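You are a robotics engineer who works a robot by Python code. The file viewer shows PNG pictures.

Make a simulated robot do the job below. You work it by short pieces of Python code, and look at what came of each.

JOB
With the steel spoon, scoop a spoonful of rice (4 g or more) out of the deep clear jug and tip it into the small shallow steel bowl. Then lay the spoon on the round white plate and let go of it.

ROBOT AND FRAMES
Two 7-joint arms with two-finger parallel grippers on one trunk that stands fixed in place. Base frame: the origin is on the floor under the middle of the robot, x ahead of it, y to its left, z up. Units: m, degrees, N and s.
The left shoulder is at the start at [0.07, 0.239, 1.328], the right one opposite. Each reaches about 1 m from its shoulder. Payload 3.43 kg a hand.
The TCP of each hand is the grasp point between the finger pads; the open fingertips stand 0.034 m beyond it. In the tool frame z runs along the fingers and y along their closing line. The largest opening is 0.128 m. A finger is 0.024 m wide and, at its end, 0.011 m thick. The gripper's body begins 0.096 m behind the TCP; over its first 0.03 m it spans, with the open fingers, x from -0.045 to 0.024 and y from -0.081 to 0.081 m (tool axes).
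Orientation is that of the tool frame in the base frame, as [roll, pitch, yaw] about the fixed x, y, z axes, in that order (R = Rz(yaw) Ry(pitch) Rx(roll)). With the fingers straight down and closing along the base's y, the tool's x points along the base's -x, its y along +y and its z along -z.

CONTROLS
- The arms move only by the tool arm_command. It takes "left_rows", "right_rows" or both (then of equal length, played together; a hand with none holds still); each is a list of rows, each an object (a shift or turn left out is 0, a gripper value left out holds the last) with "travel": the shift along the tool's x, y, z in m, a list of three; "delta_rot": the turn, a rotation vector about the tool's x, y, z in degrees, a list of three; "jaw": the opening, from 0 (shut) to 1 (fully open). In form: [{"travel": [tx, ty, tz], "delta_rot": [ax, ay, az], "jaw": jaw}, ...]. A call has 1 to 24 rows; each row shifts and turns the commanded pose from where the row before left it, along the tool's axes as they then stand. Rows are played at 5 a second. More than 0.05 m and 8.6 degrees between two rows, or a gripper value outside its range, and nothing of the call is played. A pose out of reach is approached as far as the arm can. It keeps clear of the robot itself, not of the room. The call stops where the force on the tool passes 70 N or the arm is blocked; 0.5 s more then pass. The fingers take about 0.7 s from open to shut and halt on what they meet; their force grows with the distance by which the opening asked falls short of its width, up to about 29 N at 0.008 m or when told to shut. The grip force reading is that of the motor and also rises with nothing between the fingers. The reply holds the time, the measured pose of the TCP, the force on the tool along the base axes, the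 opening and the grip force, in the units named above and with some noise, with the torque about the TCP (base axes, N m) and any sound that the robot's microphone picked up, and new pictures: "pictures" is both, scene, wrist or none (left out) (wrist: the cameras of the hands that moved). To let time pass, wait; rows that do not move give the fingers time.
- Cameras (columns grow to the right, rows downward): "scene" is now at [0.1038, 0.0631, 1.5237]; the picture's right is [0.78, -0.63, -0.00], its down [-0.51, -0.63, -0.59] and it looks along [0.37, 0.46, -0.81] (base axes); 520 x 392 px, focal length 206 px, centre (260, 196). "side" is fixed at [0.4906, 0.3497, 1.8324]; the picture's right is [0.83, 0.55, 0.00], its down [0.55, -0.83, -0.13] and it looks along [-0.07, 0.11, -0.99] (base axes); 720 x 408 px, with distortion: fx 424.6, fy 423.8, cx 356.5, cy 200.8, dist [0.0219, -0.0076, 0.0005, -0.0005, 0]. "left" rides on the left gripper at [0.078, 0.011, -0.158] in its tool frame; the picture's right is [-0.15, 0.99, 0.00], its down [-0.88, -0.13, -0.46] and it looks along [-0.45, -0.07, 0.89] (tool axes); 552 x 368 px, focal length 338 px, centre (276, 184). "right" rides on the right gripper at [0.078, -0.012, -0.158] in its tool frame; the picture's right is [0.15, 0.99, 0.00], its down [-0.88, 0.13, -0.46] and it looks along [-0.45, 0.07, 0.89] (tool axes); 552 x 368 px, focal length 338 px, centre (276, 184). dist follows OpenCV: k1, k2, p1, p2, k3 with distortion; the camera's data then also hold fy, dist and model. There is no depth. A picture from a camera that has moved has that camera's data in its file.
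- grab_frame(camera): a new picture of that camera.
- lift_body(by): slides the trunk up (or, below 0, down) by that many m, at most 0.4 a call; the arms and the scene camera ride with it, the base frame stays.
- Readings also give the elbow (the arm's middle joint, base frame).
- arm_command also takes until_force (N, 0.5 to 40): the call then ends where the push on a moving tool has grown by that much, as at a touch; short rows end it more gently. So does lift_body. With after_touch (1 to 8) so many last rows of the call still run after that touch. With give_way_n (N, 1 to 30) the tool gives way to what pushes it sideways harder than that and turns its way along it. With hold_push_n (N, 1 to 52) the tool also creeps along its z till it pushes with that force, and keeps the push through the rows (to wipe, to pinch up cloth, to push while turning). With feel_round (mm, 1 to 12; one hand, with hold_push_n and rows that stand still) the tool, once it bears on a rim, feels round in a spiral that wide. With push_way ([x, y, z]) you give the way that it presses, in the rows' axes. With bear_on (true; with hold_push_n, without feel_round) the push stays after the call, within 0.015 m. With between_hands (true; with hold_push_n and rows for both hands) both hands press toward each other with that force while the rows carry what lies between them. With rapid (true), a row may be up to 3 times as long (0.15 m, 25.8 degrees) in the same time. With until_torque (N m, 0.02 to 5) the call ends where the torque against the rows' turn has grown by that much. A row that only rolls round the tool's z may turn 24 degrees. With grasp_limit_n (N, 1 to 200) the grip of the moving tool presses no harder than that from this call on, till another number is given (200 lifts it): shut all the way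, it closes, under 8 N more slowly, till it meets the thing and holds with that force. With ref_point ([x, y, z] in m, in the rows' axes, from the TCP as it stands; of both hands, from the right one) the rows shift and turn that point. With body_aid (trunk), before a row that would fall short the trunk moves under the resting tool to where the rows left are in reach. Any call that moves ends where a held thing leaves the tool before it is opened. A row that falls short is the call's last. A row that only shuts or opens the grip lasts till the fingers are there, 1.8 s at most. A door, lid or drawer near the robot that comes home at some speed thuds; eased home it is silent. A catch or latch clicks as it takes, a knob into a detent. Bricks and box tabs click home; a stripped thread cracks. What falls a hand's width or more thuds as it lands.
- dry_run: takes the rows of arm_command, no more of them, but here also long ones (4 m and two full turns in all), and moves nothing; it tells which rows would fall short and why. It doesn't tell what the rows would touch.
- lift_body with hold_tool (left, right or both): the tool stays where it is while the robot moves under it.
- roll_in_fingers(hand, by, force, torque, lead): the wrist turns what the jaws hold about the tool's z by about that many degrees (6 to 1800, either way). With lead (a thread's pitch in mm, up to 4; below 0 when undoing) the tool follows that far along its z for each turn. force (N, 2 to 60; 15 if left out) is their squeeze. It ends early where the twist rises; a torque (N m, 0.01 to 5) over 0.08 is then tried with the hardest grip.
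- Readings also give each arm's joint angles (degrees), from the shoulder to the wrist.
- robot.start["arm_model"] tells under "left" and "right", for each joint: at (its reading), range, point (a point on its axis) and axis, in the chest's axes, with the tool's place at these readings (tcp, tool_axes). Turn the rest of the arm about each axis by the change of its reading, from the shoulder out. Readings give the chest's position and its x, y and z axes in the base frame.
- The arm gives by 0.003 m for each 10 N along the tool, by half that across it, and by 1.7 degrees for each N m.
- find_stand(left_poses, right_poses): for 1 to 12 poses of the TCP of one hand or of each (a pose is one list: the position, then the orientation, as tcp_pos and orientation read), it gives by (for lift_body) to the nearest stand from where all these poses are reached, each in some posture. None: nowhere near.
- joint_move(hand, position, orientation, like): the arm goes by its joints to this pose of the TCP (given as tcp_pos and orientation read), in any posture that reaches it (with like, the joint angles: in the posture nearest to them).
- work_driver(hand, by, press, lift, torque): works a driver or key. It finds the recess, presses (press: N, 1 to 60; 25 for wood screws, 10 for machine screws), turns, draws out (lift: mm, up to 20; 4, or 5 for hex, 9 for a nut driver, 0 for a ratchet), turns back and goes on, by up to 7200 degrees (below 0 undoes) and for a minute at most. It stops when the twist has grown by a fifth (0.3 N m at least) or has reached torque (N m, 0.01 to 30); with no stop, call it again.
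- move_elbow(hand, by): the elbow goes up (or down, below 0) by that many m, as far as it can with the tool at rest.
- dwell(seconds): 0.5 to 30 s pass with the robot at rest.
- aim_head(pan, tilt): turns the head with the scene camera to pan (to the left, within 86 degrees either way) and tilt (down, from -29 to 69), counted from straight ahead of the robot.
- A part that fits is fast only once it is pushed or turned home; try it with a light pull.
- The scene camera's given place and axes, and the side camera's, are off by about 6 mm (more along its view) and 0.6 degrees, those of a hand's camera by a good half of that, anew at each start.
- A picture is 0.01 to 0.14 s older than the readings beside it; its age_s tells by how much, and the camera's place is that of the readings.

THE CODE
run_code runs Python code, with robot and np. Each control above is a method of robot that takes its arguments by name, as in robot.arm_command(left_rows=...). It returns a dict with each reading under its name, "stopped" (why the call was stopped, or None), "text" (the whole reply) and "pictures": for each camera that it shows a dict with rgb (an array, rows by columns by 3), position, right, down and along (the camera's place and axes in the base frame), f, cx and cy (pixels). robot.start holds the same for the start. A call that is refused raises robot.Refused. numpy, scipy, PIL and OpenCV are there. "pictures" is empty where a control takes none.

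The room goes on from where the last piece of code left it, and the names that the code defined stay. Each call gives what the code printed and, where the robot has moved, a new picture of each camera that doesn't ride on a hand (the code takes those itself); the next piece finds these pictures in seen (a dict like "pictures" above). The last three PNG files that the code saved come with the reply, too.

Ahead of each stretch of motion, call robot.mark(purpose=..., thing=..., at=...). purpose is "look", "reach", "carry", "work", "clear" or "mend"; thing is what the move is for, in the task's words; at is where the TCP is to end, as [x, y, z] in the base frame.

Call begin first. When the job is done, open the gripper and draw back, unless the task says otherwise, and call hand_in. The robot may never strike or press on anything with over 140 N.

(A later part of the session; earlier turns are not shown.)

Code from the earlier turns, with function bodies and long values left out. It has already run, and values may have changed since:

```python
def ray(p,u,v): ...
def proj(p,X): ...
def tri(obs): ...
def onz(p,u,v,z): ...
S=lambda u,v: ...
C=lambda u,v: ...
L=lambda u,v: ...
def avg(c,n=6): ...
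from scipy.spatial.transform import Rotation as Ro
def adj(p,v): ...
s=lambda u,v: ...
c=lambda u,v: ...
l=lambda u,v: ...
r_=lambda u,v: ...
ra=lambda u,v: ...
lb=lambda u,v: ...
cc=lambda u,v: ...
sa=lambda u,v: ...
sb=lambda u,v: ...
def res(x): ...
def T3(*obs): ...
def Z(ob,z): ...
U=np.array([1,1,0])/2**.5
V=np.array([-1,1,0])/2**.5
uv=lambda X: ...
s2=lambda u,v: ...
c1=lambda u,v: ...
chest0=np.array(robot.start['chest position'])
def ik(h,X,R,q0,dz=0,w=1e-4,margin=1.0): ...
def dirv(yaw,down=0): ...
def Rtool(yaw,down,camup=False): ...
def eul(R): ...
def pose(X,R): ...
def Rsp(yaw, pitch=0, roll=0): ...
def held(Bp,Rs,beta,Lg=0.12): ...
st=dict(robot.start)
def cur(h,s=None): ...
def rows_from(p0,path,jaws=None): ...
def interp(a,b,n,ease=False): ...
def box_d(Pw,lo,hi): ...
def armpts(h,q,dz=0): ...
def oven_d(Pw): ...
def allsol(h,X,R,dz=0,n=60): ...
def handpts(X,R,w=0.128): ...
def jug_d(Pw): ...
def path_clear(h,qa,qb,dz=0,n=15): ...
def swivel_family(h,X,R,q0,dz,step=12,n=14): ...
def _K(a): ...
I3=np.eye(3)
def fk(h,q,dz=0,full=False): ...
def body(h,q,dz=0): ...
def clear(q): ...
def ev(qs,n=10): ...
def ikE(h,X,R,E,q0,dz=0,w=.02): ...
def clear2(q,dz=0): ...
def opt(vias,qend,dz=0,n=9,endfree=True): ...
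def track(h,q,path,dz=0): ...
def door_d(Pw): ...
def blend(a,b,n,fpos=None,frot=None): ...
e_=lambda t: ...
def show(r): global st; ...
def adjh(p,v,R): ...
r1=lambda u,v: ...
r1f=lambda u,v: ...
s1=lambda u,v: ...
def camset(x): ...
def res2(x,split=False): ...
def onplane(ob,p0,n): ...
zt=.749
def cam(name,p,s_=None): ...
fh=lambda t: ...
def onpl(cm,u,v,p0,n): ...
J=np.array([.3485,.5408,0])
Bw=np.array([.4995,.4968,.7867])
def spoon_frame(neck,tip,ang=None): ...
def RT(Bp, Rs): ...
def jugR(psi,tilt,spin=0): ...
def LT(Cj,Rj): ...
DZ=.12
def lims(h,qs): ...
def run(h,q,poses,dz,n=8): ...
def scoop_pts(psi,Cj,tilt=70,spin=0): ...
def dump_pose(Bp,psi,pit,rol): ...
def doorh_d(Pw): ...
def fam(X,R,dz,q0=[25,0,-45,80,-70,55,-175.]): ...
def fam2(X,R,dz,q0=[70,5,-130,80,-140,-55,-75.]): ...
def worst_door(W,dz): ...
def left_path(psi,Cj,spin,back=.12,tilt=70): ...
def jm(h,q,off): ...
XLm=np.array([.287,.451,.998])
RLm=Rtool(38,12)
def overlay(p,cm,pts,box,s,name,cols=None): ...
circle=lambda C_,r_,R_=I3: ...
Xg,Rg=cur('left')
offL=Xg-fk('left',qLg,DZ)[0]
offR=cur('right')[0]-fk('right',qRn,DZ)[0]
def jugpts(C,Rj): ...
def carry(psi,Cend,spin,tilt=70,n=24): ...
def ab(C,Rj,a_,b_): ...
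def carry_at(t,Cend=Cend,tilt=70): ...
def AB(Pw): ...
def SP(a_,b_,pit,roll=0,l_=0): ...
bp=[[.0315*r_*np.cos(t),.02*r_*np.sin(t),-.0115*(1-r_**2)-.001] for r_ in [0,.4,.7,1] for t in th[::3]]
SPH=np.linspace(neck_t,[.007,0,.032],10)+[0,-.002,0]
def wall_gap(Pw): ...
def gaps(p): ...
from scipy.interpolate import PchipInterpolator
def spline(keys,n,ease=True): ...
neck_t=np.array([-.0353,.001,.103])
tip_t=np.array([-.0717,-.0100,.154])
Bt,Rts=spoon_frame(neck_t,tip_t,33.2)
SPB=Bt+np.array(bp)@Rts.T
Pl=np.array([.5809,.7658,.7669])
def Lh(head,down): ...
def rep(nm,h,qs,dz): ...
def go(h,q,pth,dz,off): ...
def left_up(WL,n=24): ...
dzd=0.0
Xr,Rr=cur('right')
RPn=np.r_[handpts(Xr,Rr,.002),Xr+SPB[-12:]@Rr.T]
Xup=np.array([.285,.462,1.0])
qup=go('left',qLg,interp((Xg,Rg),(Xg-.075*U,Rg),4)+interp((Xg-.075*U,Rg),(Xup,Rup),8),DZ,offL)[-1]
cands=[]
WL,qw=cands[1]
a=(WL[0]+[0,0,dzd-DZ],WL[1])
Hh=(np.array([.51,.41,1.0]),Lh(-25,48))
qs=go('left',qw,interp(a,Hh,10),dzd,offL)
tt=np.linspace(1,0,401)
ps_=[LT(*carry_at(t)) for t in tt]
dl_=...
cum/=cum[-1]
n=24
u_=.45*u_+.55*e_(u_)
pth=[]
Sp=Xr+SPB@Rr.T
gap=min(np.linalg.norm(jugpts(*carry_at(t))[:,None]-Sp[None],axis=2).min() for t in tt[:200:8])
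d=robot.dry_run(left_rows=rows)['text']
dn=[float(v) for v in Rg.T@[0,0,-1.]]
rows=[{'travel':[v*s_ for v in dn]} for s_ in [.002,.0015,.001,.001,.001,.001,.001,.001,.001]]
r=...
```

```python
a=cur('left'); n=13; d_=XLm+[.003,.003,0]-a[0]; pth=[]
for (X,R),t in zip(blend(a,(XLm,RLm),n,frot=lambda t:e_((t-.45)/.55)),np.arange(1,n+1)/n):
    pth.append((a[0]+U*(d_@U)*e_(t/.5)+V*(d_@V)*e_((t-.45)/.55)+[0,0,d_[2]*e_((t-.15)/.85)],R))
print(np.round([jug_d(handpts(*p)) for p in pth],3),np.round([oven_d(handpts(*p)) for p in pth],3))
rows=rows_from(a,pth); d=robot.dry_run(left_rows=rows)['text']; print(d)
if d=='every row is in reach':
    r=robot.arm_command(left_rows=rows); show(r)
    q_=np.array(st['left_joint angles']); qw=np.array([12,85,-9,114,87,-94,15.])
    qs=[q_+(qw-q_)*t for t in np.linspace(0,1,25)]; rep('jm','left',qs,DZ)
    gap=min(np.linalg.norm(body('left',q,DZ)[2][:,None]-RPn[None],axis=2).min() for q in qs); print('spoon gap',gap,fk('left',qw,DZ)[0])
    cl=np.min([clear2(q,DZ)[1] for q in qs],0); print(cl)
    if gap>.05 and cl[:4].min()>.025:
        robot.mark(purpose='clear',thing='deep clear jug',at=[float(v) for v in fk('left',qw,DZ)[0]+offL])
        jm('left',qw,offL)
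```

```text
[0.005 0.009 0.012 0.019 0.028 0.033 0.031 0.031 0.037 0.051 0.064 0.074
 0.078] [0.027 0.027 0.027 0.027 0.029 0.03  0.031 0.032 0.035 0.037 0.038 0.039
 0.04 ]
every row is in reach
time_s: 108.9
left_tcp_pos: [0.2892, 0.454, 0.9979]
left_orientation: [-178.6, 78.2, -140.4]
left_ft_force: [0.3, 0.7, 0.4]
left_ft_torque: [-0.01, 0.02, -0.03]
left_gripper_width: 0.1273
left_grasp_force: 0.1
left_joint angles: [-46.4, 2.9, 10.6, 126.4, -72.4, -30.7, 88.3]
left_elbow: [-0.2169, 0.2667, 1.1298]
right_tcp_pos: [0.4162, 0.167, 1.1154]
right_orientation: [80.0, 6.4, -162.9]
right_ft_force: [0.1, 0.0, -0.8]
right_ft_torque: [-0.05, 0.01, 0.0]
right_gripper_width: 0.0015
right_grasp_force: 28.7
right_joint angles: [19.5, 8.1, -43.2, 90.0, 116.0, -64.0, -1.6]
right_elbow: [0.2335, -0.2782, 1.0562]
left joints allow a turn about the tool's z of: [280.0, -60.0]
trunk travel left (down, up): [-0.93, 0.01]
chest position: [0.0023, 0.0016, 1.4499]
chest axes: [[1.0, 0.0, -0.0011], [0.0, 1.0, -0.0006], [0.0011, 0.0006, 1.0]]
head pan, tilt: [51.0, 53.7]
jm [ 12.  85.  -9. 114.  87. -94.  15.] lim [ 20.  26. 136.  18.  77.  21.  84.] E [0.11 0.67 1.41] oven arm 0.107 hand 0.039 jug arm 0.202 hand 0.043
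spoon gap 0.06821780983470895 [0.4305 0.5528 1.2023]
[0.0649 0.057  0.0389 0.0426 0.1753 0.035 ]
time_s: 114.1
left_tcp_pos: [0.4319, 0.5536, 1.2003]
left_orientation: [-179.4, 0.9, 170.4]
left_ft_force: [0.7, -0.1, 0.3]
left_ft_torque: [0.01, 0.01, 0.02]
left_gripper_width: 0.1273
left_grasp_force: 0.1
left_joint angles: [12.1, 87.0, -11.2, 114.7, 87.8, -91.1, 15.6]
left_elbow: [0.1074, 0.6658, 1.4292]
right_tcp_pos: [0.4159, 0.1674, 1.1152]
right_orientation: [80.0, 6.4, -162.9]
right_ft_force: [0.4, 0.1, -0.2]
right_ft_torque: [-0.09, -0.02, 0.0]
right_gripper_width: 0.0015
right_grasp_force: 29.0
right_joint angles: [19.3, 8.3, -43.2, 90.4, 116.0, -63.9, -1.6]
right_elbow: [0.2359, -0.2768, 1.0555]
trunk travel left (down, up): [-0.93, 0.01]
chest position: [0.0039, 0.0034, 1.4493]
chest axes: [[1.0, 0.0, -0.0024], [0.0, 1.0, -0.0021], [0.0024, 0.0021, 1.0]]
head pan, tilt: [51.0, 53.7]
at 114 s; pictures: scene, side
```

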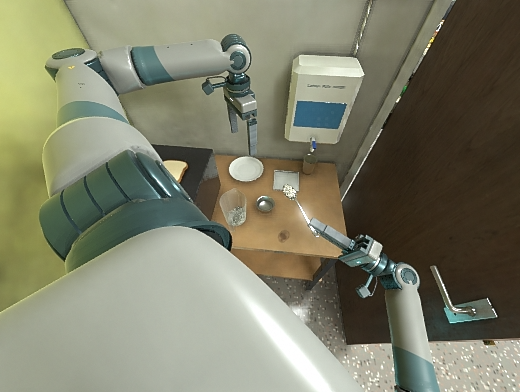

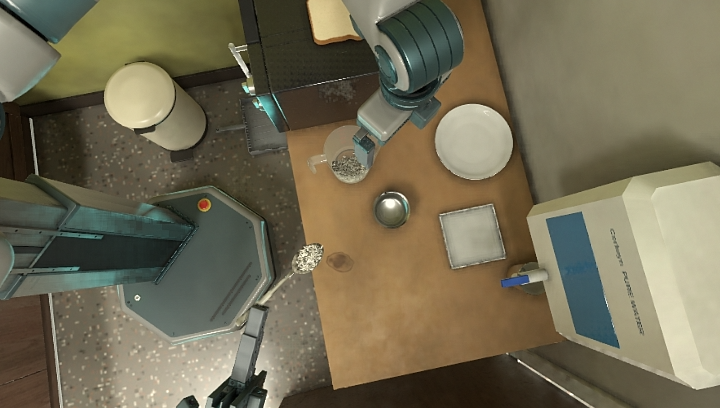

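```python
H1=handpts(np.zeros(3),I3,.002)
def bowl_gap(Pw):
    r_=np.hypot(Pw[:,0]-Bw[0],Pw[:,1]-Bw[1]); z=Pw[:,2]; rw=np.interp(z,[.752,.758,.787],[.03,.039,.046])
    g=np.where(z>.787,np.hypot(z-.787,r_-.046),np.where(r_<rw,np.minimum(rw-r_,z-.753),r_-rw-.002)); return g.min()
def DP(k):
    du,dv,z,yaw,pit,rol=k; return RT(np.r_[Bw[:2],z]+du*dirv(55)+dv*dirv(145),Rsp(yaw,pit,rol))
dk=[(-.008,0,.882,53,0,0),(-.010,0,.838,53,12,0),(-.010,.002,.803,54,22,3),(-.010,.004,.795,57,31,14),(-.009,.005,.796,62,41,38),(-.008,.005,.80,67,50,66)]
def dspl(keys,n,w=None):
    k=np.array(keys,float); s_=np.array(w) if w is not None else np.linspace(0,1,len(k)); t=np.arange(1,n+1)/n
    return PchipInterpolator(s_,k)(.5*t+.5*e_(t))
dp=[DP(k) for k in dspl(dk,24,[0,.17,.36,.56,.78,1])]
for k,(X,R) in list(zip(dspl(dk,24,[0,.17,.36,.56,.78,1]),dp))[1::2]:
    Hh_=X+H1@R.T; print(np.round(k,3),'low %.3f'%(Hh_[:,2].min()-zt),'bowl %.3f %.3f'%(bowl_gap(X+np.r_[SPB,SPH]@R.T),bowl_gap(Hh_)),'jug %.3f'%jug_d(Hh_),'W',np.round(X-.236*R[:,2],2))
print(max(np.linalg.norm(r_['delta_rot']) for r_ in rows_from(DP(dk[0]),dp)))
a=cur('right')
for dzd in [.03,0,-.04,-.08]:
    sh=np.array([0,0,DZ-dzd]); pth=interp(a,(DP(dk[0])[0]+sh,DP(dk[0])[1]),12)+[(X+sh,R) for X,R in dp[1::2]]
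    qs=go('right',st['right_joint angles'],pth,DZ,offR)
    print(dzd,robot.dry_run(right_rows=rows_from(a,pth))['text'][:200],np.round(qs[11]),np.round(qs[-1]),lims('right',qs))
```

```text
[-0.009  0.     0.867 53.     3.958  0.   ] low 0.013 bowl 0.074 0.090 jug 0.102 W [0.42 0.13 0.84]
[-0.01   0.     0.849 53.     8.836  0.   ] low 0.019 bowl 0.058 0.085 jug 0.103 W [0.42 0.13 0.85]
[-0.01   0.     0.831 53.044 13.94   0.125] low 0.018 bowl 0.042 0.080 jug 0.103 W [0.42 0.13 0.86]
[-0.01   0.001  0.811 53.52  18.873  1.527] low 0.013 bowl 0.027 0.074 jug 0.102 W [0.42 0.13 0.86]
[-0.01   0.002  0.801 54.353 23.724  4.161] low 0.016 bowl 0.021 0.072 jug 0.101 W [0.42 0.14 0.87]
[-0.01   0.004  0.796 55.92  28.338  9.793] low 0.019 bowl 0.019 0.072 jug 0.101 W [0.43 0.14 0.88]
[-0.01   0.004  0.795 57.859 32.991 17.678] low 0.026 bowl 0.019 0.073 jug 0.099 W [0.43 0.14 0.89]
[-0.009  0.005  0.795 60.185 37.606 28.775] low 0.035 bowl 0.020 0.075 jug 0.095 W [0.42 0.15 0.9 ]
[-0.009  0.005  0.796 62.384 41.724 39.996] low 0.047 bowl 0.020 0.077 jug 0.091 W [0.41 0.15 0.91]
[-0.009  0.005  0.797 64.264 45.196 50.164] low 0.062 bowl 0.019 0.080 jug 0.087 W [0.39 0.16 0.92]
[-0.008  0.005  0.799 65.829 47.982 59.08 ] low 0.077 bowl 0.019 0.083 jug 0.084 W [0.38 0.17 0.94]
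[-0.008  0.005  0.8   67.    50.    66.   ] low 0.090 bowl 0.020 0.086 jug 0.082 W [0.37 0.18 0.95]
5.659696251551834
0.03 right hand would fall short: row 11, 12, 13 (row 11: the arm would meet the robot's body; short by 0.011 m and 1.0 degrees; another posture of the arm reaches the last pose; with body_aid the robot lo [ 16. -20. -37.  44. 115. -52. -42.] [ 10. -17. -50.  73.  45. -27. 106.] [76.  3. 86. 42. 49. 53. 66.]
0 right hand would fall short: row 12 (row 12: the arm would meet the robot's body; short by 0.02 m and 2.0 degrees; another posture of the arm reaches the last pose; with body_aid the robot looks for a [ 14. -18. -40.  54. 111. -48. -34.] [  8. -19. -47.  78.  39. -33. 108.] [74.  4. 88. 52. 49. 53. 64.]
-0.04 every row is in reach [ 13. -16. -43.  64. 107. -43. -24.] [  6. -21. -45.  84.  33. -40. 112.] [72.  2. 89. 55. 50. 53. 60.]
-0.08 every row is in reach [ 14. -14. -46.  72. 103. -39. -14.] [  7. -22. -45.  89.  29. -45. 117.] [73.  1. 89. 54. 50. 54. 55.]
at 120 s; pictures: scene, side
```

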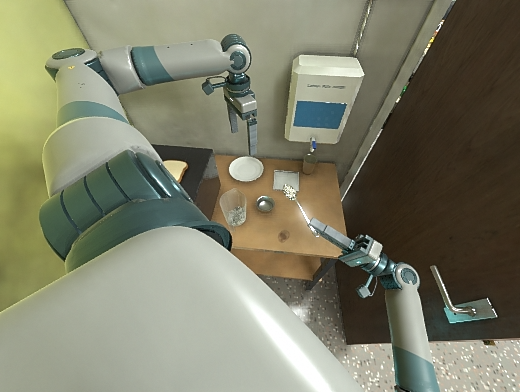

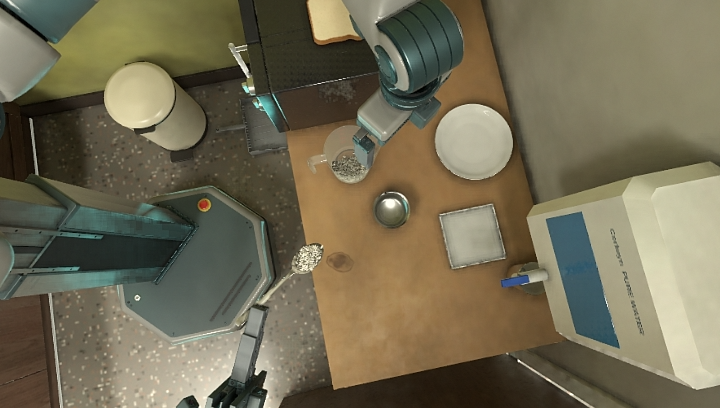

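```python
dk=[(-.008,0,.884,55,0,0),(-.010,0,.84,55,12,0),(-.010,.002,.805,56,22,3),(-.010,.004,.796,59,31,14),(-.009,.005,.795,65,41,38),(-.008,.005,.798,72,50,66)]
robot.mark(purpose='carry',thing='spoonful of rice',at=[float(v) for v in DP(dk[0])[0]])
r=robot.lift_body(by=-0.18); show(r); DZ=st['chest position'][2]-chest0[2]
a=cur('right'); X,R=a; B0=X+R@Bt; e0=Ro.from_matrix(R@Rts).as_euler('ZYX',degrees=True); print(B0,e0)
B1=DP(dk[0])[0]+DP(dk[0])[1]@Bt; n=18; pth=[]
for t in np.arange(1,n+1)/n:
    w=t**3*(10-15*t+6*t*t)*.5+.5*e_(t)
    pth.append(RT(B0+(B1-B0)*w,Rsp(e0[0]+(55-e0[0])*w,e0[1]*(1-w),e0[2]*(1-w))))
rows=rows_from(a,pth); d=robot.dry_run(right_rows=rows)['text']; print(d,min((X+H1@R.T)[:,2].min() for X,R in pth)-zt)
if d=='every row is in reach':
    r=robot.arm_command(right_rows=rows); show(r)
    X,R=cur('right'); pts=[X+SPB[-12:]@R.T,circle(Bw,.0466)]
    S18=avg('side',1); overlay(S18,cam('side',S18),pts,(330,170,450,290),8,'a.png')
    L18=avg('left',1); overlay(L18,cam('left',L18),pts,(100,30,400,280),3.6,'b.png')
```

```text
time_s: 123.8
left_tcp_pos: [0.4322, 0.5532, 1.0219]
left_orientation: [-179.4, 0.9, 170.4]
left_ft_force: [0.3, 0.1, 0.8]
left_ft_torque: [0.01, -0.01, 0.03]
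left_gripper_width: 0.1273
left_grasp_force: 0.1
left_joint angles: [9.8, 86.4, -8.2, 114.7, 87.5, -91.9, 15.6]
left_elbow: [0.1068, 0.6652, 1.2452]
right_tcp_pos: [0.4164, 0.1672, 0.9368]
right_orientation: [80.0, 6.4, -162.9]
right_ft_force: [-0.4, 0.0, -0.7]
right_ft_torque: [-0.07, -0.01, -0.02]
right_gripper_width: 0.0015
right_grasp_force: 29.4
right_joint angles: [19.4, 8.3, -43.2, 90.4, 116.0, -63.9, -1.6]
right_elbow: [0.2317, -0.2775, 0.8756]
trunk travel left (down, up): [-0.75, 0.19]
chest position: [0.0036, 0.0022, 1.2708]
chest axes: [[1.0, 0.0, -0.0027], [0.0, 1.0, -0.0021], [0.0027, 0.0021, 1.0]]
head pan, tilt: [51.0, 53.7]
[0.4279 0.3039 0.9605] [74.4654 -1.8976  0.0698]
every row is in reach 0.012019040243639867
time_s: 129.1
left_tcp_pos: [0.4325, 0.5533, 1.0207]
left_orientation: [-179.4, 0.9, 170.4]
left_ft_force: [-0.1, -0.4, 0.1]
left_ft_torque: [0.02, 0.0, 0.0]
left_gripper_width: 0.1273
left_grasp_force: 0.0
left_joint angles: [10.0, 86.2, -8.3, 114.7, 87.4, -92.2, 15.6]
left_elbow: [0.1081, 0.6664, 1.2429]
right_tcp_pos: [0.4389, 0.3637, 0.8625]
right_orientation: [81.9, 5.7, 177.9]
right_ft_force: [-0.6, -0.1, -0.3]
right_ft_torque: [-0.02, 0.01, 0.0]
right_gripper_width: 0.0015
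right_grasp_force: 28.7
right_joint angles: [23.7, -7.7, -62.0, 66.6, 131.4, -32.3, -29.1]
right_elbow: [0.2531, -0.1509, 0.8913]
right joints allow a turn about the tool's z of: [220.0, 0.0]
trunk travel left (down, up): [-0.75, 0.19]
chest position: [0.0025, 0.0038, 1.27]
chest axes: [[1.0, 0.0, -0.0026], [0.0, 1.0, -0.0028], [0.0026, 0.0028, 1.0]]
head pan, tilt: [51.0, 53.7]
at 131 s; pictures: scene, side, a.png, b.png
```

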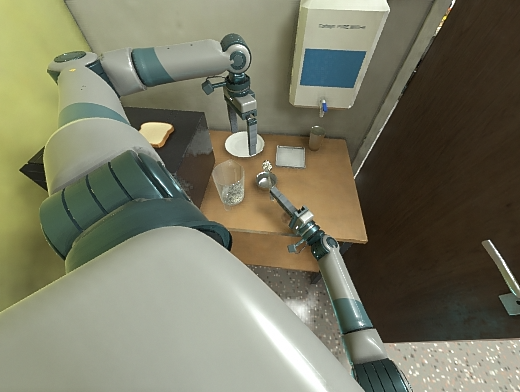

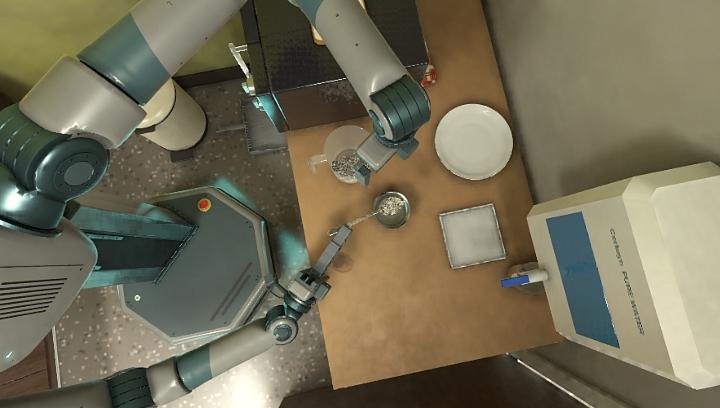

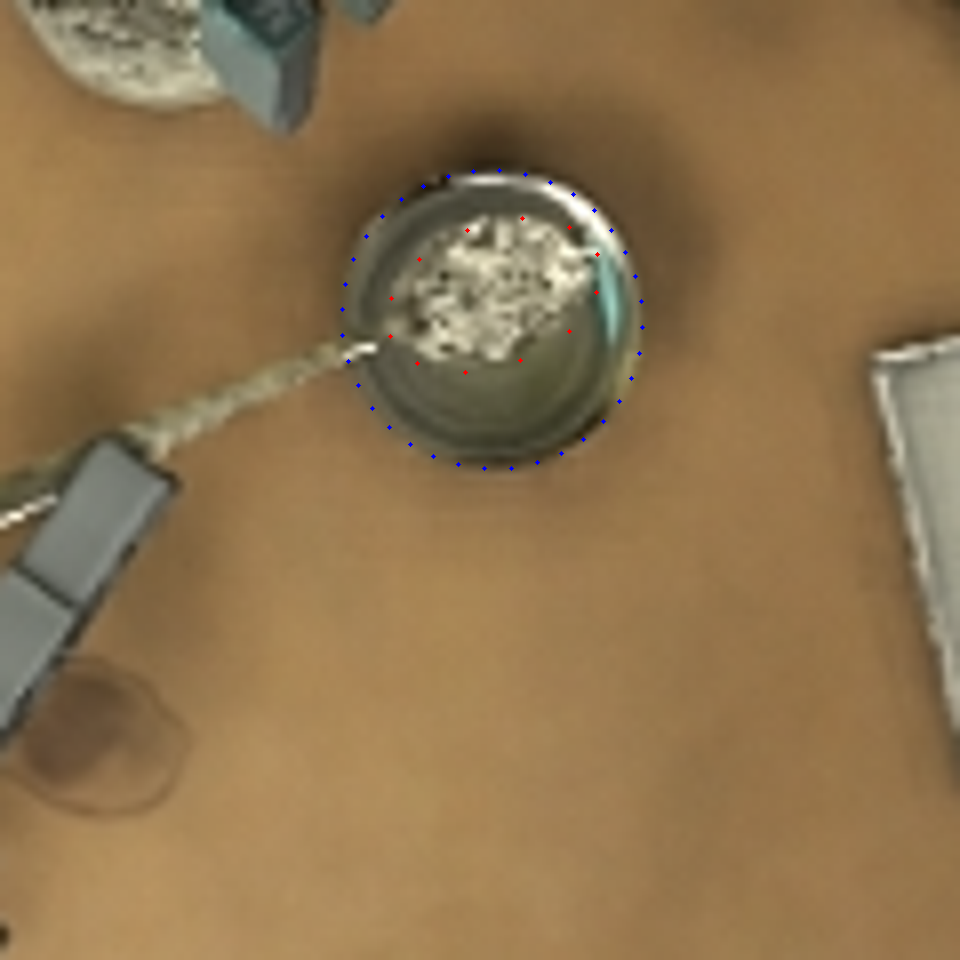

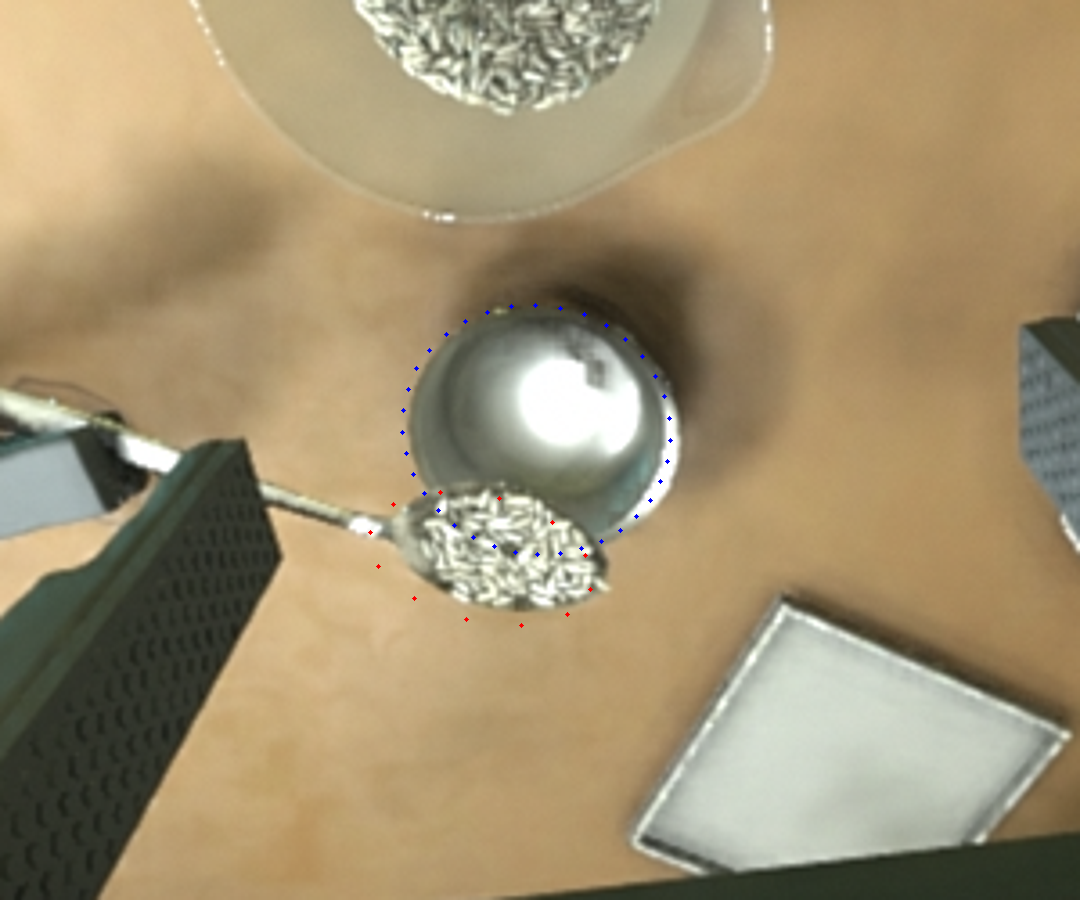

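```python
ks=dspl(dk[:3],11); pth=[DP(k) for k in ks]
ks2=PchipInterpolator([0,.33,.66,1],np.array(dk[2:]))(.6*np.arange(1,19)/18+.4*e_(np.arange(1,19)/18)); pth2=[DP(k) for k in ks2]
qs=go('right',st['right_joint angles'],pth+pth2,DZ,offR); print(np.round(qs[::4]))
rows=rows_from(cur('right'),pth); d=robot.dry_run(right_rows=rows_from(cur('right'),pth+pth2[1::2]))['text']; print(d)
if d=='every row is in reach':
    robot.mark(purpose='work',thing='rice into the small shallow steel bowl',at=[float(v) for v in pth2[-1][0]])
    r=robot.arm_command(right_rows=rows,pictures='none'); show(r)
    X,R=cur('right'); err=X+R@Bt-(pth[-1][0]+pth[-1][1]@Bt); print('err',err)
    S19=avg('side',1); overlay(S19,cam('side',S19),[X+SPB[-12:]@R.T,circle(Bw,.0466)],(330,170,450,290),8,'a.png')
    if not r['stopped'] and np.linalg.norm(err)<.007:
        r=robot.arm_command(right_rows=rows_from(cur('right'),pth2+[pth2[-1]]*2)); show(r)
        X,R=cur('right'); pts=[X+SPB[-12:]@R.T]
        S20=avg('side',1); overlay(S20,cam('side',S20),pts,(330,150,450,270),8,'b.png')
        L20=avg('left',1); overlay(L20,cam('left',L20),pts,(100,30,400,280),3.6,'c.png')
```

```text
[[  24.   -8.  -63.   67.  131.  -31.  -27.]
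 [  30.   -4.  -74.   72.  129.  -20.  -12.]
 [  38.   -3.  -85.   73.  131.  -12.    3.]
 [  42.   -3.  -90.   74.  134.   -9.    9.]
 [  46.   -3.  -94.   74.  139.   -6.   18.]
 [  49.   -4.  -96.   77.  149.   -0.   29.]
 [  51.   -5.  -99.   80.  158.   10.   41.]
 [  55.   -6. -103.   84.  163.   20.   54.]]
every row is in reach
time_s: 138.3
left_tcp_pos: [0.4326, 0.5532, 1.0208]
left_orientation: [-179.4, 0.9, 170.4]
left_ft_force: [0.2, 0.1, 0.2]
left_ft_torque: [0.01, -0.03, 0.0]
left_gripper_width: 0.1273
left_grasp_force: 0.0
left_joint angles: [9.9, 86.3, -8.2, 114.7, 87.5, -92.0, 15.6]
left_elbow: [0.107, 0.67, 1.2451]
right_tcp_pos: [0.4383, 0.3662, 0.8357]
right_orientation: [98.3, -9.2, 177.6]
right_ft_force: [0.1, 0.4, -0.2]
right_ft_torque: [-0.03, 0.05, 0.0]
right_gripper_width: 0.0015
right_grasp_force: 29.0
right_joint angles: [40.2, -2.5, -86.8, 73.9, 131.1, -10.1, 7.2]
right_elbow: [0.3481, -0.1886, 0.9441]
right joints allow a turn about the tool's z of: [190.0, -200.0]
trunk travel left (down, up): [-0.75, 0.19]
chest position: [0.0028, 0.0036, 1.27]
chest axes: [[1.0, 0.0, -0.0029], [0.0, 1.0, -0.0027], [0.0029, 0.0027, 1.0]]
head pan, tilt: [51.0, 53.7]
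err [ 0.0006  0.0008 -0.0006]
time_s: 143.6
left_tcp_pos: [0.4327, 0.5532, 1.0208]
left_orientation: [-179.4, 0.9, 170.4]
left_ft_force: [-0.4, -0.3, -0.6]
left_mean force: [0.03, 0.44, 0.16]
left_ft_torque: [-0.01, -0.02, 0.03]
left_gripper_width: 0.1273
left_grasp_force: 0.1
left_joint angles: [9.9, 86.4, -8.2, 114.8, 87.5, -92.0, 15.7]
left_elbow: [0.107, 0.67, 1.2451]
right_tcp_pos: [0.4496, 0.3897, 0.8828]
right_orientation: [124.8, -61.3, 136.1]
right_ft_force: [-0.5, 0.0, -0.7]
right_mean force: [-0.43, -0.2, -0.85]
right_ft_torque: [-0.1, -0.01, -0.03]
right_gripper_width: 0.0016
right_grasp_force: 29.2
right_joint angles: [61.1, -7.5, -109.5, 84.9, 154.5, 23.0, 69.4]
right_elbow: [0.4348, -0.1515, 1.0588]
right joints allow a turn about the tool's z of: [120.0, -290.0]
trunk travel left (down, up): [-0.75, 0.19]
chest position: [0.003, 0.0039, 1.27]
chest axes: [[1.0, 0.0, -0.003], [0.0, 1.0, -0.0029], [0.003, 0.0029, 1.0]]
head pan, tilt: [51.0, 53.7]
at 144 s; pictures: scene, side, a.png, b.png, c.png
```

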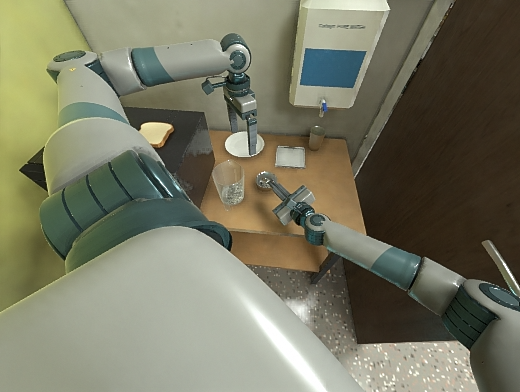

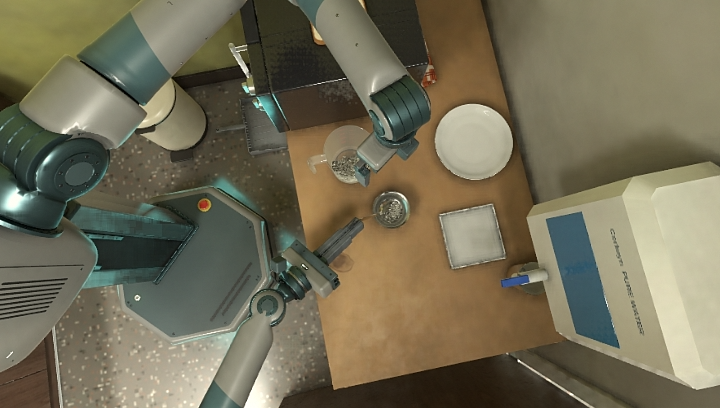

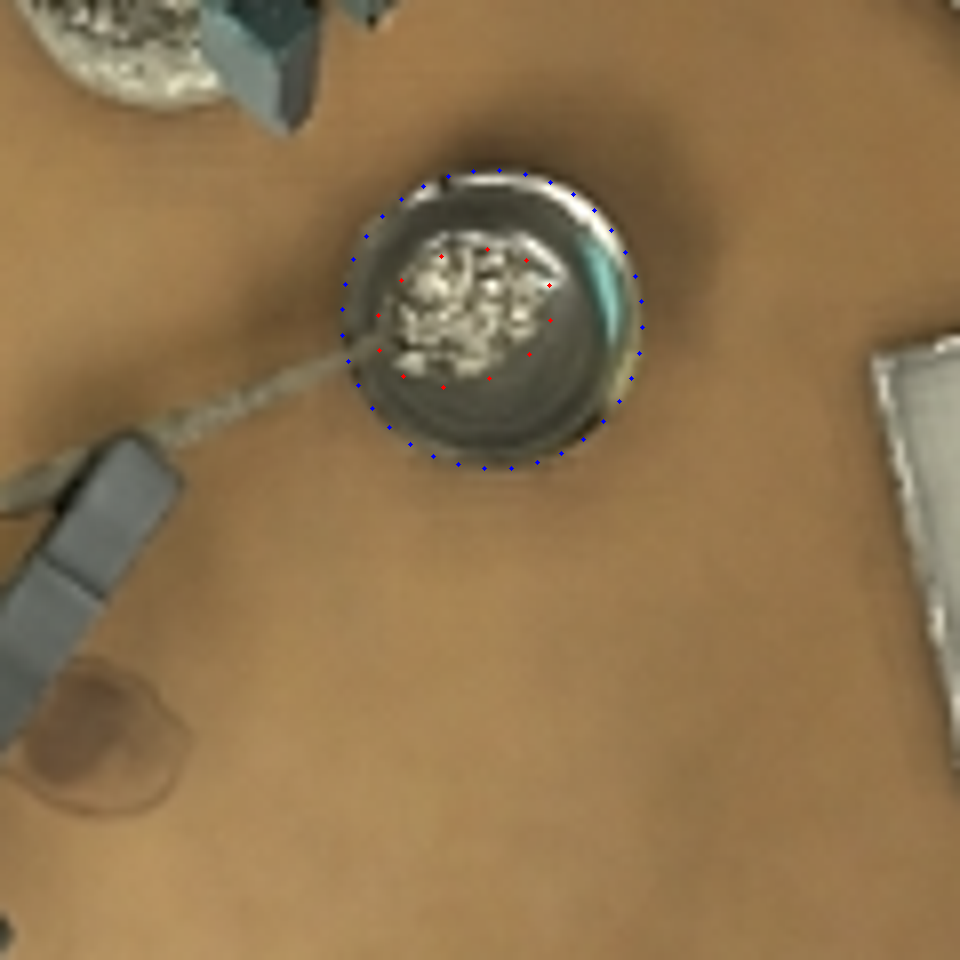

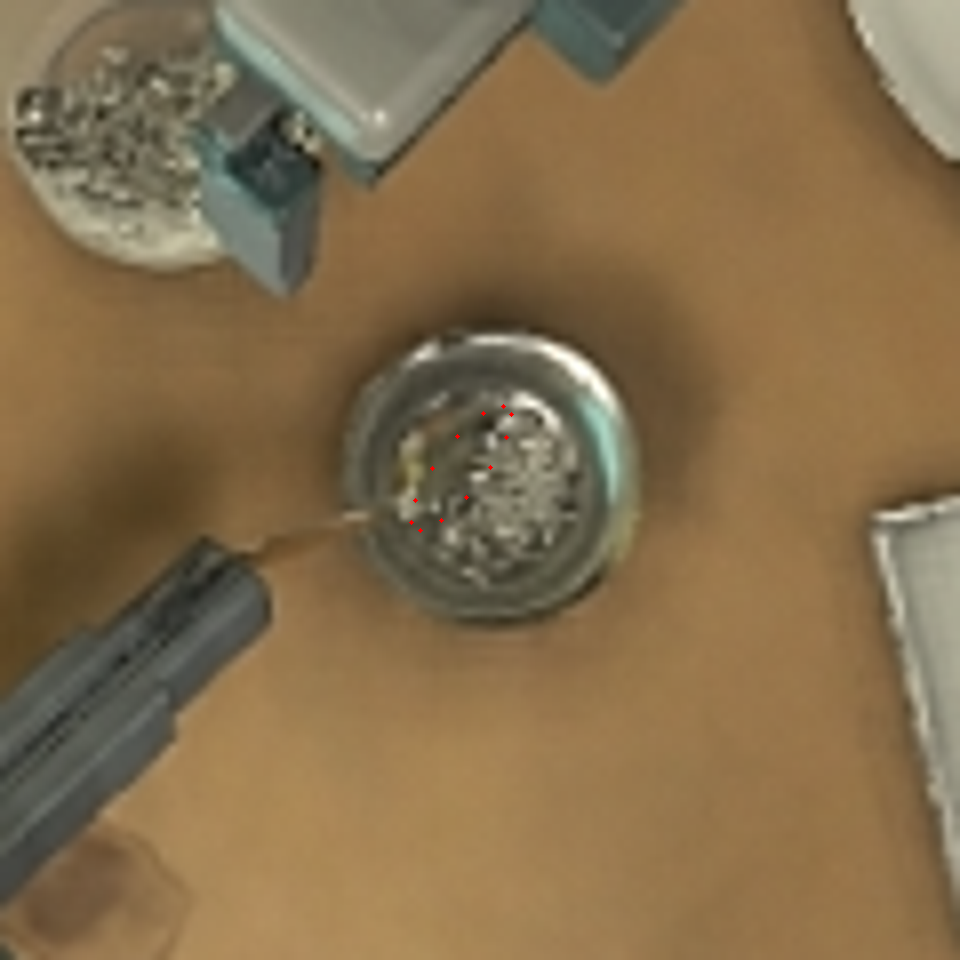

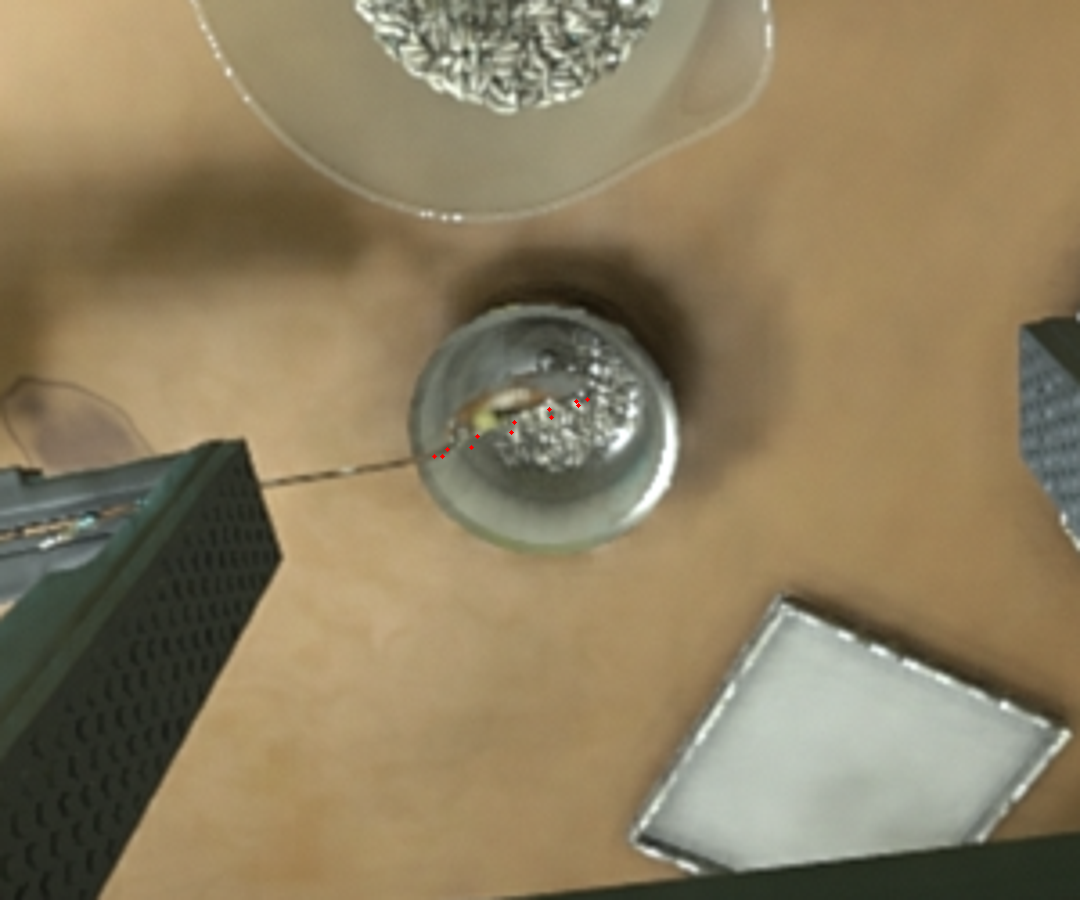

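```python
qLn=np.array(st['left_joint angles']); qRn=np.array(st['right_joint angles'])
offL=cur('left')[0]-fk('left',qLn,DZ)[0]; offR=cur('right')[0]-fk('right',qRn,DZ)[0]
def left_on(G,Rs,depth=.010):
    R=np.c_[Rs[:,0],Rs[:,2],-Rs[:,1]]; return G-(.034-depth)*R[:,2],R
for dz in [0,.06]:
    Rs=Rsp(65,5,38); G=np.array([.51,.41,1.0+dz]); Bp=G+.07*Rs[:,0]
    a=cur('right'); sh=np.array([0,0,dz-DZ]); XR=RT(Bp,Rs)
    qs=go('right',qRn,interp((a[0]+sh,a[1]),XR,14),dz,offR); print(dz,'R',np.round(qs[-1]),lims('right',qs),'door',round(min(door_d(body('right',q,dz)[3]) for q in qs),3),worst_door(XR[0]-.236*XR[1][:,2],dz))
    Hh=left_on(G,Rs); a=cur('left'); pre=(Hh[0]-.06*Hh[1][:,2],Hh[1])
    qs=go('left',qLn,interp((a[0]+sh,a[1]),pre,14)+interp(pre,Hh,3),dz,offL); rep('  handover','left',qs,dz)
    for head,down in [(65,48),(75,48),(60,56)]:
        Rp=Lh(head,down); Xp=Pl+[0,0,.008]-.024*Rp[:,2]
        pth=blend(Hh,(Xp,Rp),20,fpos=lambda t:np.array([e_(t/.85),e_(t/.85),e_((t-.3)/.7)]),frot=lambda t:e_(t/.7))
        q2=go('left',qs[-1],pth,dz,offL); rep('  plate%d'%head,'left',q2,dz)
```

```text
0 R [ 19. -16. -40.  60. 125. -51.   5.] [ 84.   7.  40.  58.  15.  64. 104.] door 0.173 (np.float64(0.19953825137807008), np.float64(0.7027694701156227))
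  handover [ 14.  95. -48. 128.  23. -12. -30.] lim [ 71.  39.  82.   8.  76.  35. 142.] E [0.09 0.67 1.34] oven arm 0.190 hand 0.112 jug arm 0.262 hand 0.089
  plate65 [ 29.  60. -51.  69.  22. -58.   3.] lim [ 81.  52.  93.  15. 136.  41. 145.] E [0.2  0.6  1.13] oven arm 0.071 hand 0.054 jug arm 0.115 hand 0.071
  plate75 [ 32.  56. -50.  65.  22. -65.   7.] lim [ 81.  52.  93.  14. 136.  33. 145.] E [0.23 0.58 1.12] oven arm 0.081 hand 0.074 jug arm 0.121 hand 0.061
  plate60 [ 28.  61. -47.  67.  35. -54. -13.] lim [ 80.  52.  95.  16. 125.  46. 144.] E [0.2  0.6  1.14] oven arm 0.075 hand 0.046 jug arm 0.140 hand 0.080
0.06 R [ 19. -16. -40.  60. 125. -51.   5.] [ 84.   7.  40.  58.  15.  64. 104.] door 0.173 (np.float64(0.19953825137807008), np.float64(0.7027694701156227))
  handover [ 14.  95. -48. 128.  23. -12. -30.] lim [ 71.  39.  82.   8.  76.  35. 142.] E [0.09 0.67 1.4 ] oven arm 0.240 hand 0.154 jug arm 0.322 hand 0.139
  plate65 [ 29.  53. -52.  58.  19. -51.   4.] lim [ 81.  52.  93.  15. 138.  43. 145.] E [0.22 0.57 1.15] oven arm 0.098 hand 0.054 jug arm 0.119 hand 0.071
  plate75 [ 32.  49. -52.  53.  19. -57.   8.] lim [ 81.  52.  93.  14. 138.  35. 145.] E [0.24 0.55 1.14] oven arm 0.115 hand 0.074 jug arm 0.128 hand 0.061
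  plate60 [ 29.  55. -48.  56.  32. -47. -14.] lim [ 80.  52.  95.  16. 127.  48. 144.] E [0.22 0.58 1.16] oven arm 0.098 hand 0.046 jug arm 0.144 hand 0.096
at 144 s; pictures: none, as the robot has not moved
```

```python
def set_angle(ang):
    global Bt,Rts,neck_t,tip_t,SPB,SPH,piv
    piv=np.array([.0075,0,.032]); d=np.array([-np.sin(np.radians(ang)),0,np.cos(np.radians(ang))])
    neck_t=piv+.083*d+[0,.001,0]; tip_t=piv+.1455*d+[0,-.010,0]
    Bt,Rts=spoon_frame(neck_t,tip_t); SPB=Bt+np.array(bp)@Rts.T; SPH=np.linspace(neck_t,piv,10)
set_angle(38)
Rs=Rsp(65,5,38); G=np.array([.53,.40,1.06]); XR=RT(G+.07*Rs[:,0],Rs); Hh=left_on(G,Rs); pre=(Hh[0]-.06*Hh[1][:,2],Hh[1])
robot.mark(purpose='carry',thing='steel spoon',at=[float(v) for v in XR[0]])
r=robot.lift_body(by=0.138); show(r); DZ=st['chest position'][2]-chest0[2]
n=18; pr=blend(cur('right'),XR,n); pl=blend(cur('left'),pre,n,fpos=lambda t:e_((t-.1)/.9))
jl=[1-.7*e_((i+1)/12) for i in range(n)]
gp=[np.linalg.norm(handpts(*b,.128*j)[:,None]-np.r_[a[0]+H1@a[1].T,a[0]+np.r_[SPB,SPH]@a[1].T][None],axis=2).min() for a,b,j in zip(pr,pl,jl)]; print(np.round(gp,3))
rr,rl=rows_from(cur('right'),pr),rows_from(cur('left'),pl,jl); print(max(np.linalg.norm(x_['delta_rot']) for x_ in rr+rl))
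d=robot.dry_run(right_rows=rr,left_rows=rl)['text']; print(d)
if d=='every row is in reach' and min(gp)>.03 and max(np.linalg.norm(x_['delta_rot']) for x_ in rr+rl)<8.5:
    r=robot.arm_command(right_rows=rr,left_rows=rl); show(r)
    X,R=cur('right'); pts=[X+SPB[-12:]@R.T,X+SPH@R.T]
    L21=avg('left',1); overlay(L21,cam('left',L21),pts,(0,0,552,368),2.4,'a.png')
    S21=avg('side',1); overlay(S21,cam('side',S21),pts,(320,160,480,310),7,'b.png')
    C21=avg('scene',1); overlay(C21,cam('scene',C21),pts,(220,130,340,230),9,'c.png')
```

```text
time_s: 145.8
left_tcp_pos: [0.4312, 0.5528, 1.1575]
left_orientation: [-179.5, 0.7, 170.4]
left_ft_force: [-1.0, 0.4, 0.8]
left_ft_torque: [0.03, -0.01, 0.02]
left_gripper_width: 0.1273
left_grasp_force: 0.1
left_joint angles: [10.0, 86.1, -8.2, 114.8, 87.4, -92.3, 15.7]
left_elbow: [0.1071, 0.6666, 1.3801]
right_tcp_pos: [0.4496, 0.3898, 1.0201]
right_orientation: [125.0, -61.3, 136.2]
right_ft_force: [-0.7, 0.2, 0.7]
right_ft_torque: [-0.06, 0.03, 0.0]
right_gripper_width: 0.0016
right_grasp_force: 29.5
right_joint angles: [61.6, -7.6, -110.2, 84.9, 153.6, 23.2, 71.0]
right_elbow: [0.4357, -0.1518, 1.1972]
trunk travel left (down, up): [-0.888, 0.052]
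chest position: [0.0042, 0.0044, 1.407]
chest axes: [[1.0, 0.0, -0.0027], [0.0, 1.0, -0.0026], [0.0027, 0.0026, 1.0]]
head pan, tilt: [51.0, 53.7]
[0.116 0.117 0.118 0.118 0.116 0.113 0.11  0.106 0.1   0.094 0.087 0.079
 0.071 0.064 0.059 0.054 0.052 0.051]
9.278713502406688
right hand would fall short: row 18 (row 18: the arm would meet the robot's body; short by 0.003 m and 2.0 degrees; another posture of the arm reaches the last pose; with body_aid the robot looks for a place from which the rows are in reach)
at 146 s; pictures: scene, side
```

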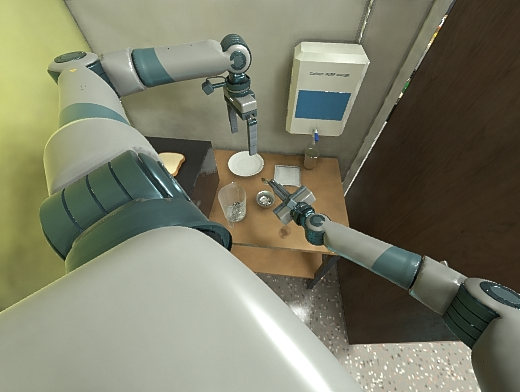

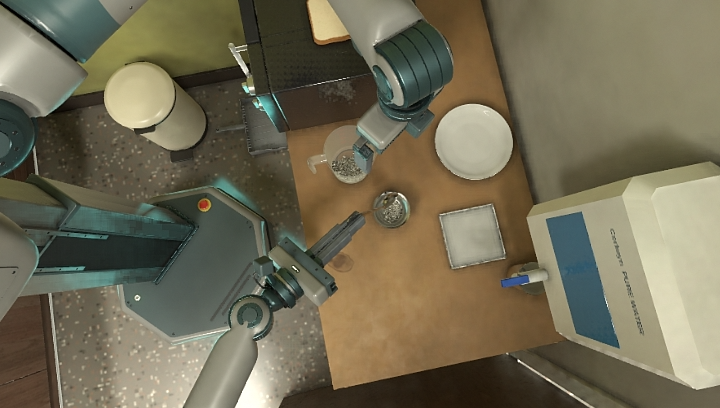

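```python
Rs=Rsp(63,15,38); G=np.array([.525,.385,1.06]); XR=RT(G+.07*Rs[:,0],Rs); Hh=left_on(G,Rs); pre=(Hh[0]-.06*Hh[1][:,2],Hh[1])
n=20; ez=lambda t:.3*t+.7*e_(t)
pr=blend(cur('right'),XR,n); pl=blend(cur('left'),pre,n,frot=ez)
jl=[1-.7*e_((i+1)/12) for i in range(n)]
gp=[np.linalg.norm(handpts(*b,.128*j)[:,None]-np.r_[a[0]+H1@a[1].T,a[0]+np.r_[SPB,SPH]@a[1].T][None],axis=2).min() for a,b,j in zip(pr,pl,jl)]; print(np.round(gp,3))
rr,rl=rows_from(cur('right'),pr),rows_from(cur('left'),pl,jl); mx=max(np.linalg.norm(x_['delta_rot']) for x_ in rr+rl); print(mx,worst_door(XR[0]-.236*XR[1][:,2],DZ))
d=robot.dry_run(right_rows=rr,left_rows=rl)['text']; print(d)
if d=='every row is in reach' and min(gp)>.03 and mx<8.5:
    robot.mark(purpose='carry',thing='steel spoon',at=[float(v) for v in XR[0]])
    r=robot.arm_command(right_rows=rr,left_rows=rl); show(r)
    X,R=cur('right'); pts=[X+SPB[-12:]@R.T,X+SPH@R.T]
    L21=avg('left',1); overlay(L21,cam('left',L21),pts,(0,0,552,368),2.4,'a.png')
    S21=avg('side',1); overlay(S21,cam('side',S21),pts,(320,160,480,310),7,'b.png')
    C21=avg('scene',1); overlay(C21,cam('scene',C21),pts,(220,130,340,230),9,'c.png')
```

```text
[0.116 0.115 0.113 0.111 0.109 0.106 0.103 0.099 0.095 0.09  0.085 0.079
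 0.074 0.069 0.064 0.059 0.056 0.053 0.051 0.051]
7.387468149477666 (np.float64(0.16030643687297436), np.float64(0.6839729128767198))
every row is in reach
time_s: 150.8
left_tcp_pos: [0.4726, 0.4282, 1.1114]
left_orientation: [128.1, 15.0, 63.1]
left_ft_force: [0.1, -0.4, 0.0]
left_ft_torque: [0.01, 0.01, 0.0]
left_gripper_width: 0.0386
left_grasp_force: 0.1
left_joint angles: [-1.6, 102.1, -39.0, 124.4, 40.9, 4.2, -38.3]
left_elbow: [0.0968, 0.6623, 1.4755]
right_tcp_pos: [0.5002, 0.3189, 1.0464]
right_orientation: [71.2, -33.1, -172.4]
right_ft_force: [-0.1, -0.2, 0.1]
right_ft_torque: [-0.05, 0.03, 0.02]
right_gripper_width: 0.0016
right_grasp_force: 28.9
right_joint angles: [23.3, -8.0, -49.3, 66.5, 128.9, -42.5, 12.9]
right_elbow: [0.2549, -0.1556, 1.0304]
left joints allow a turn about the tool's z of: [240.0, -250.0]
right joints allow a turn about the tool's z of: [180.0, 0.0]
trunk travel left (down, up): [-0.888, 0.052]
chest position: [0.0027, 0.0039, 1.4073]
chest axes: [[1.0, 0.0, -0.0025], [0.0, 1.0, -0.0027], [0.0025, 0.0027, 1.0]]
head pan, tilt: [51.0, 53.7]
at 151 s; pictures: scene, side, a.png, b.png, c.png
```

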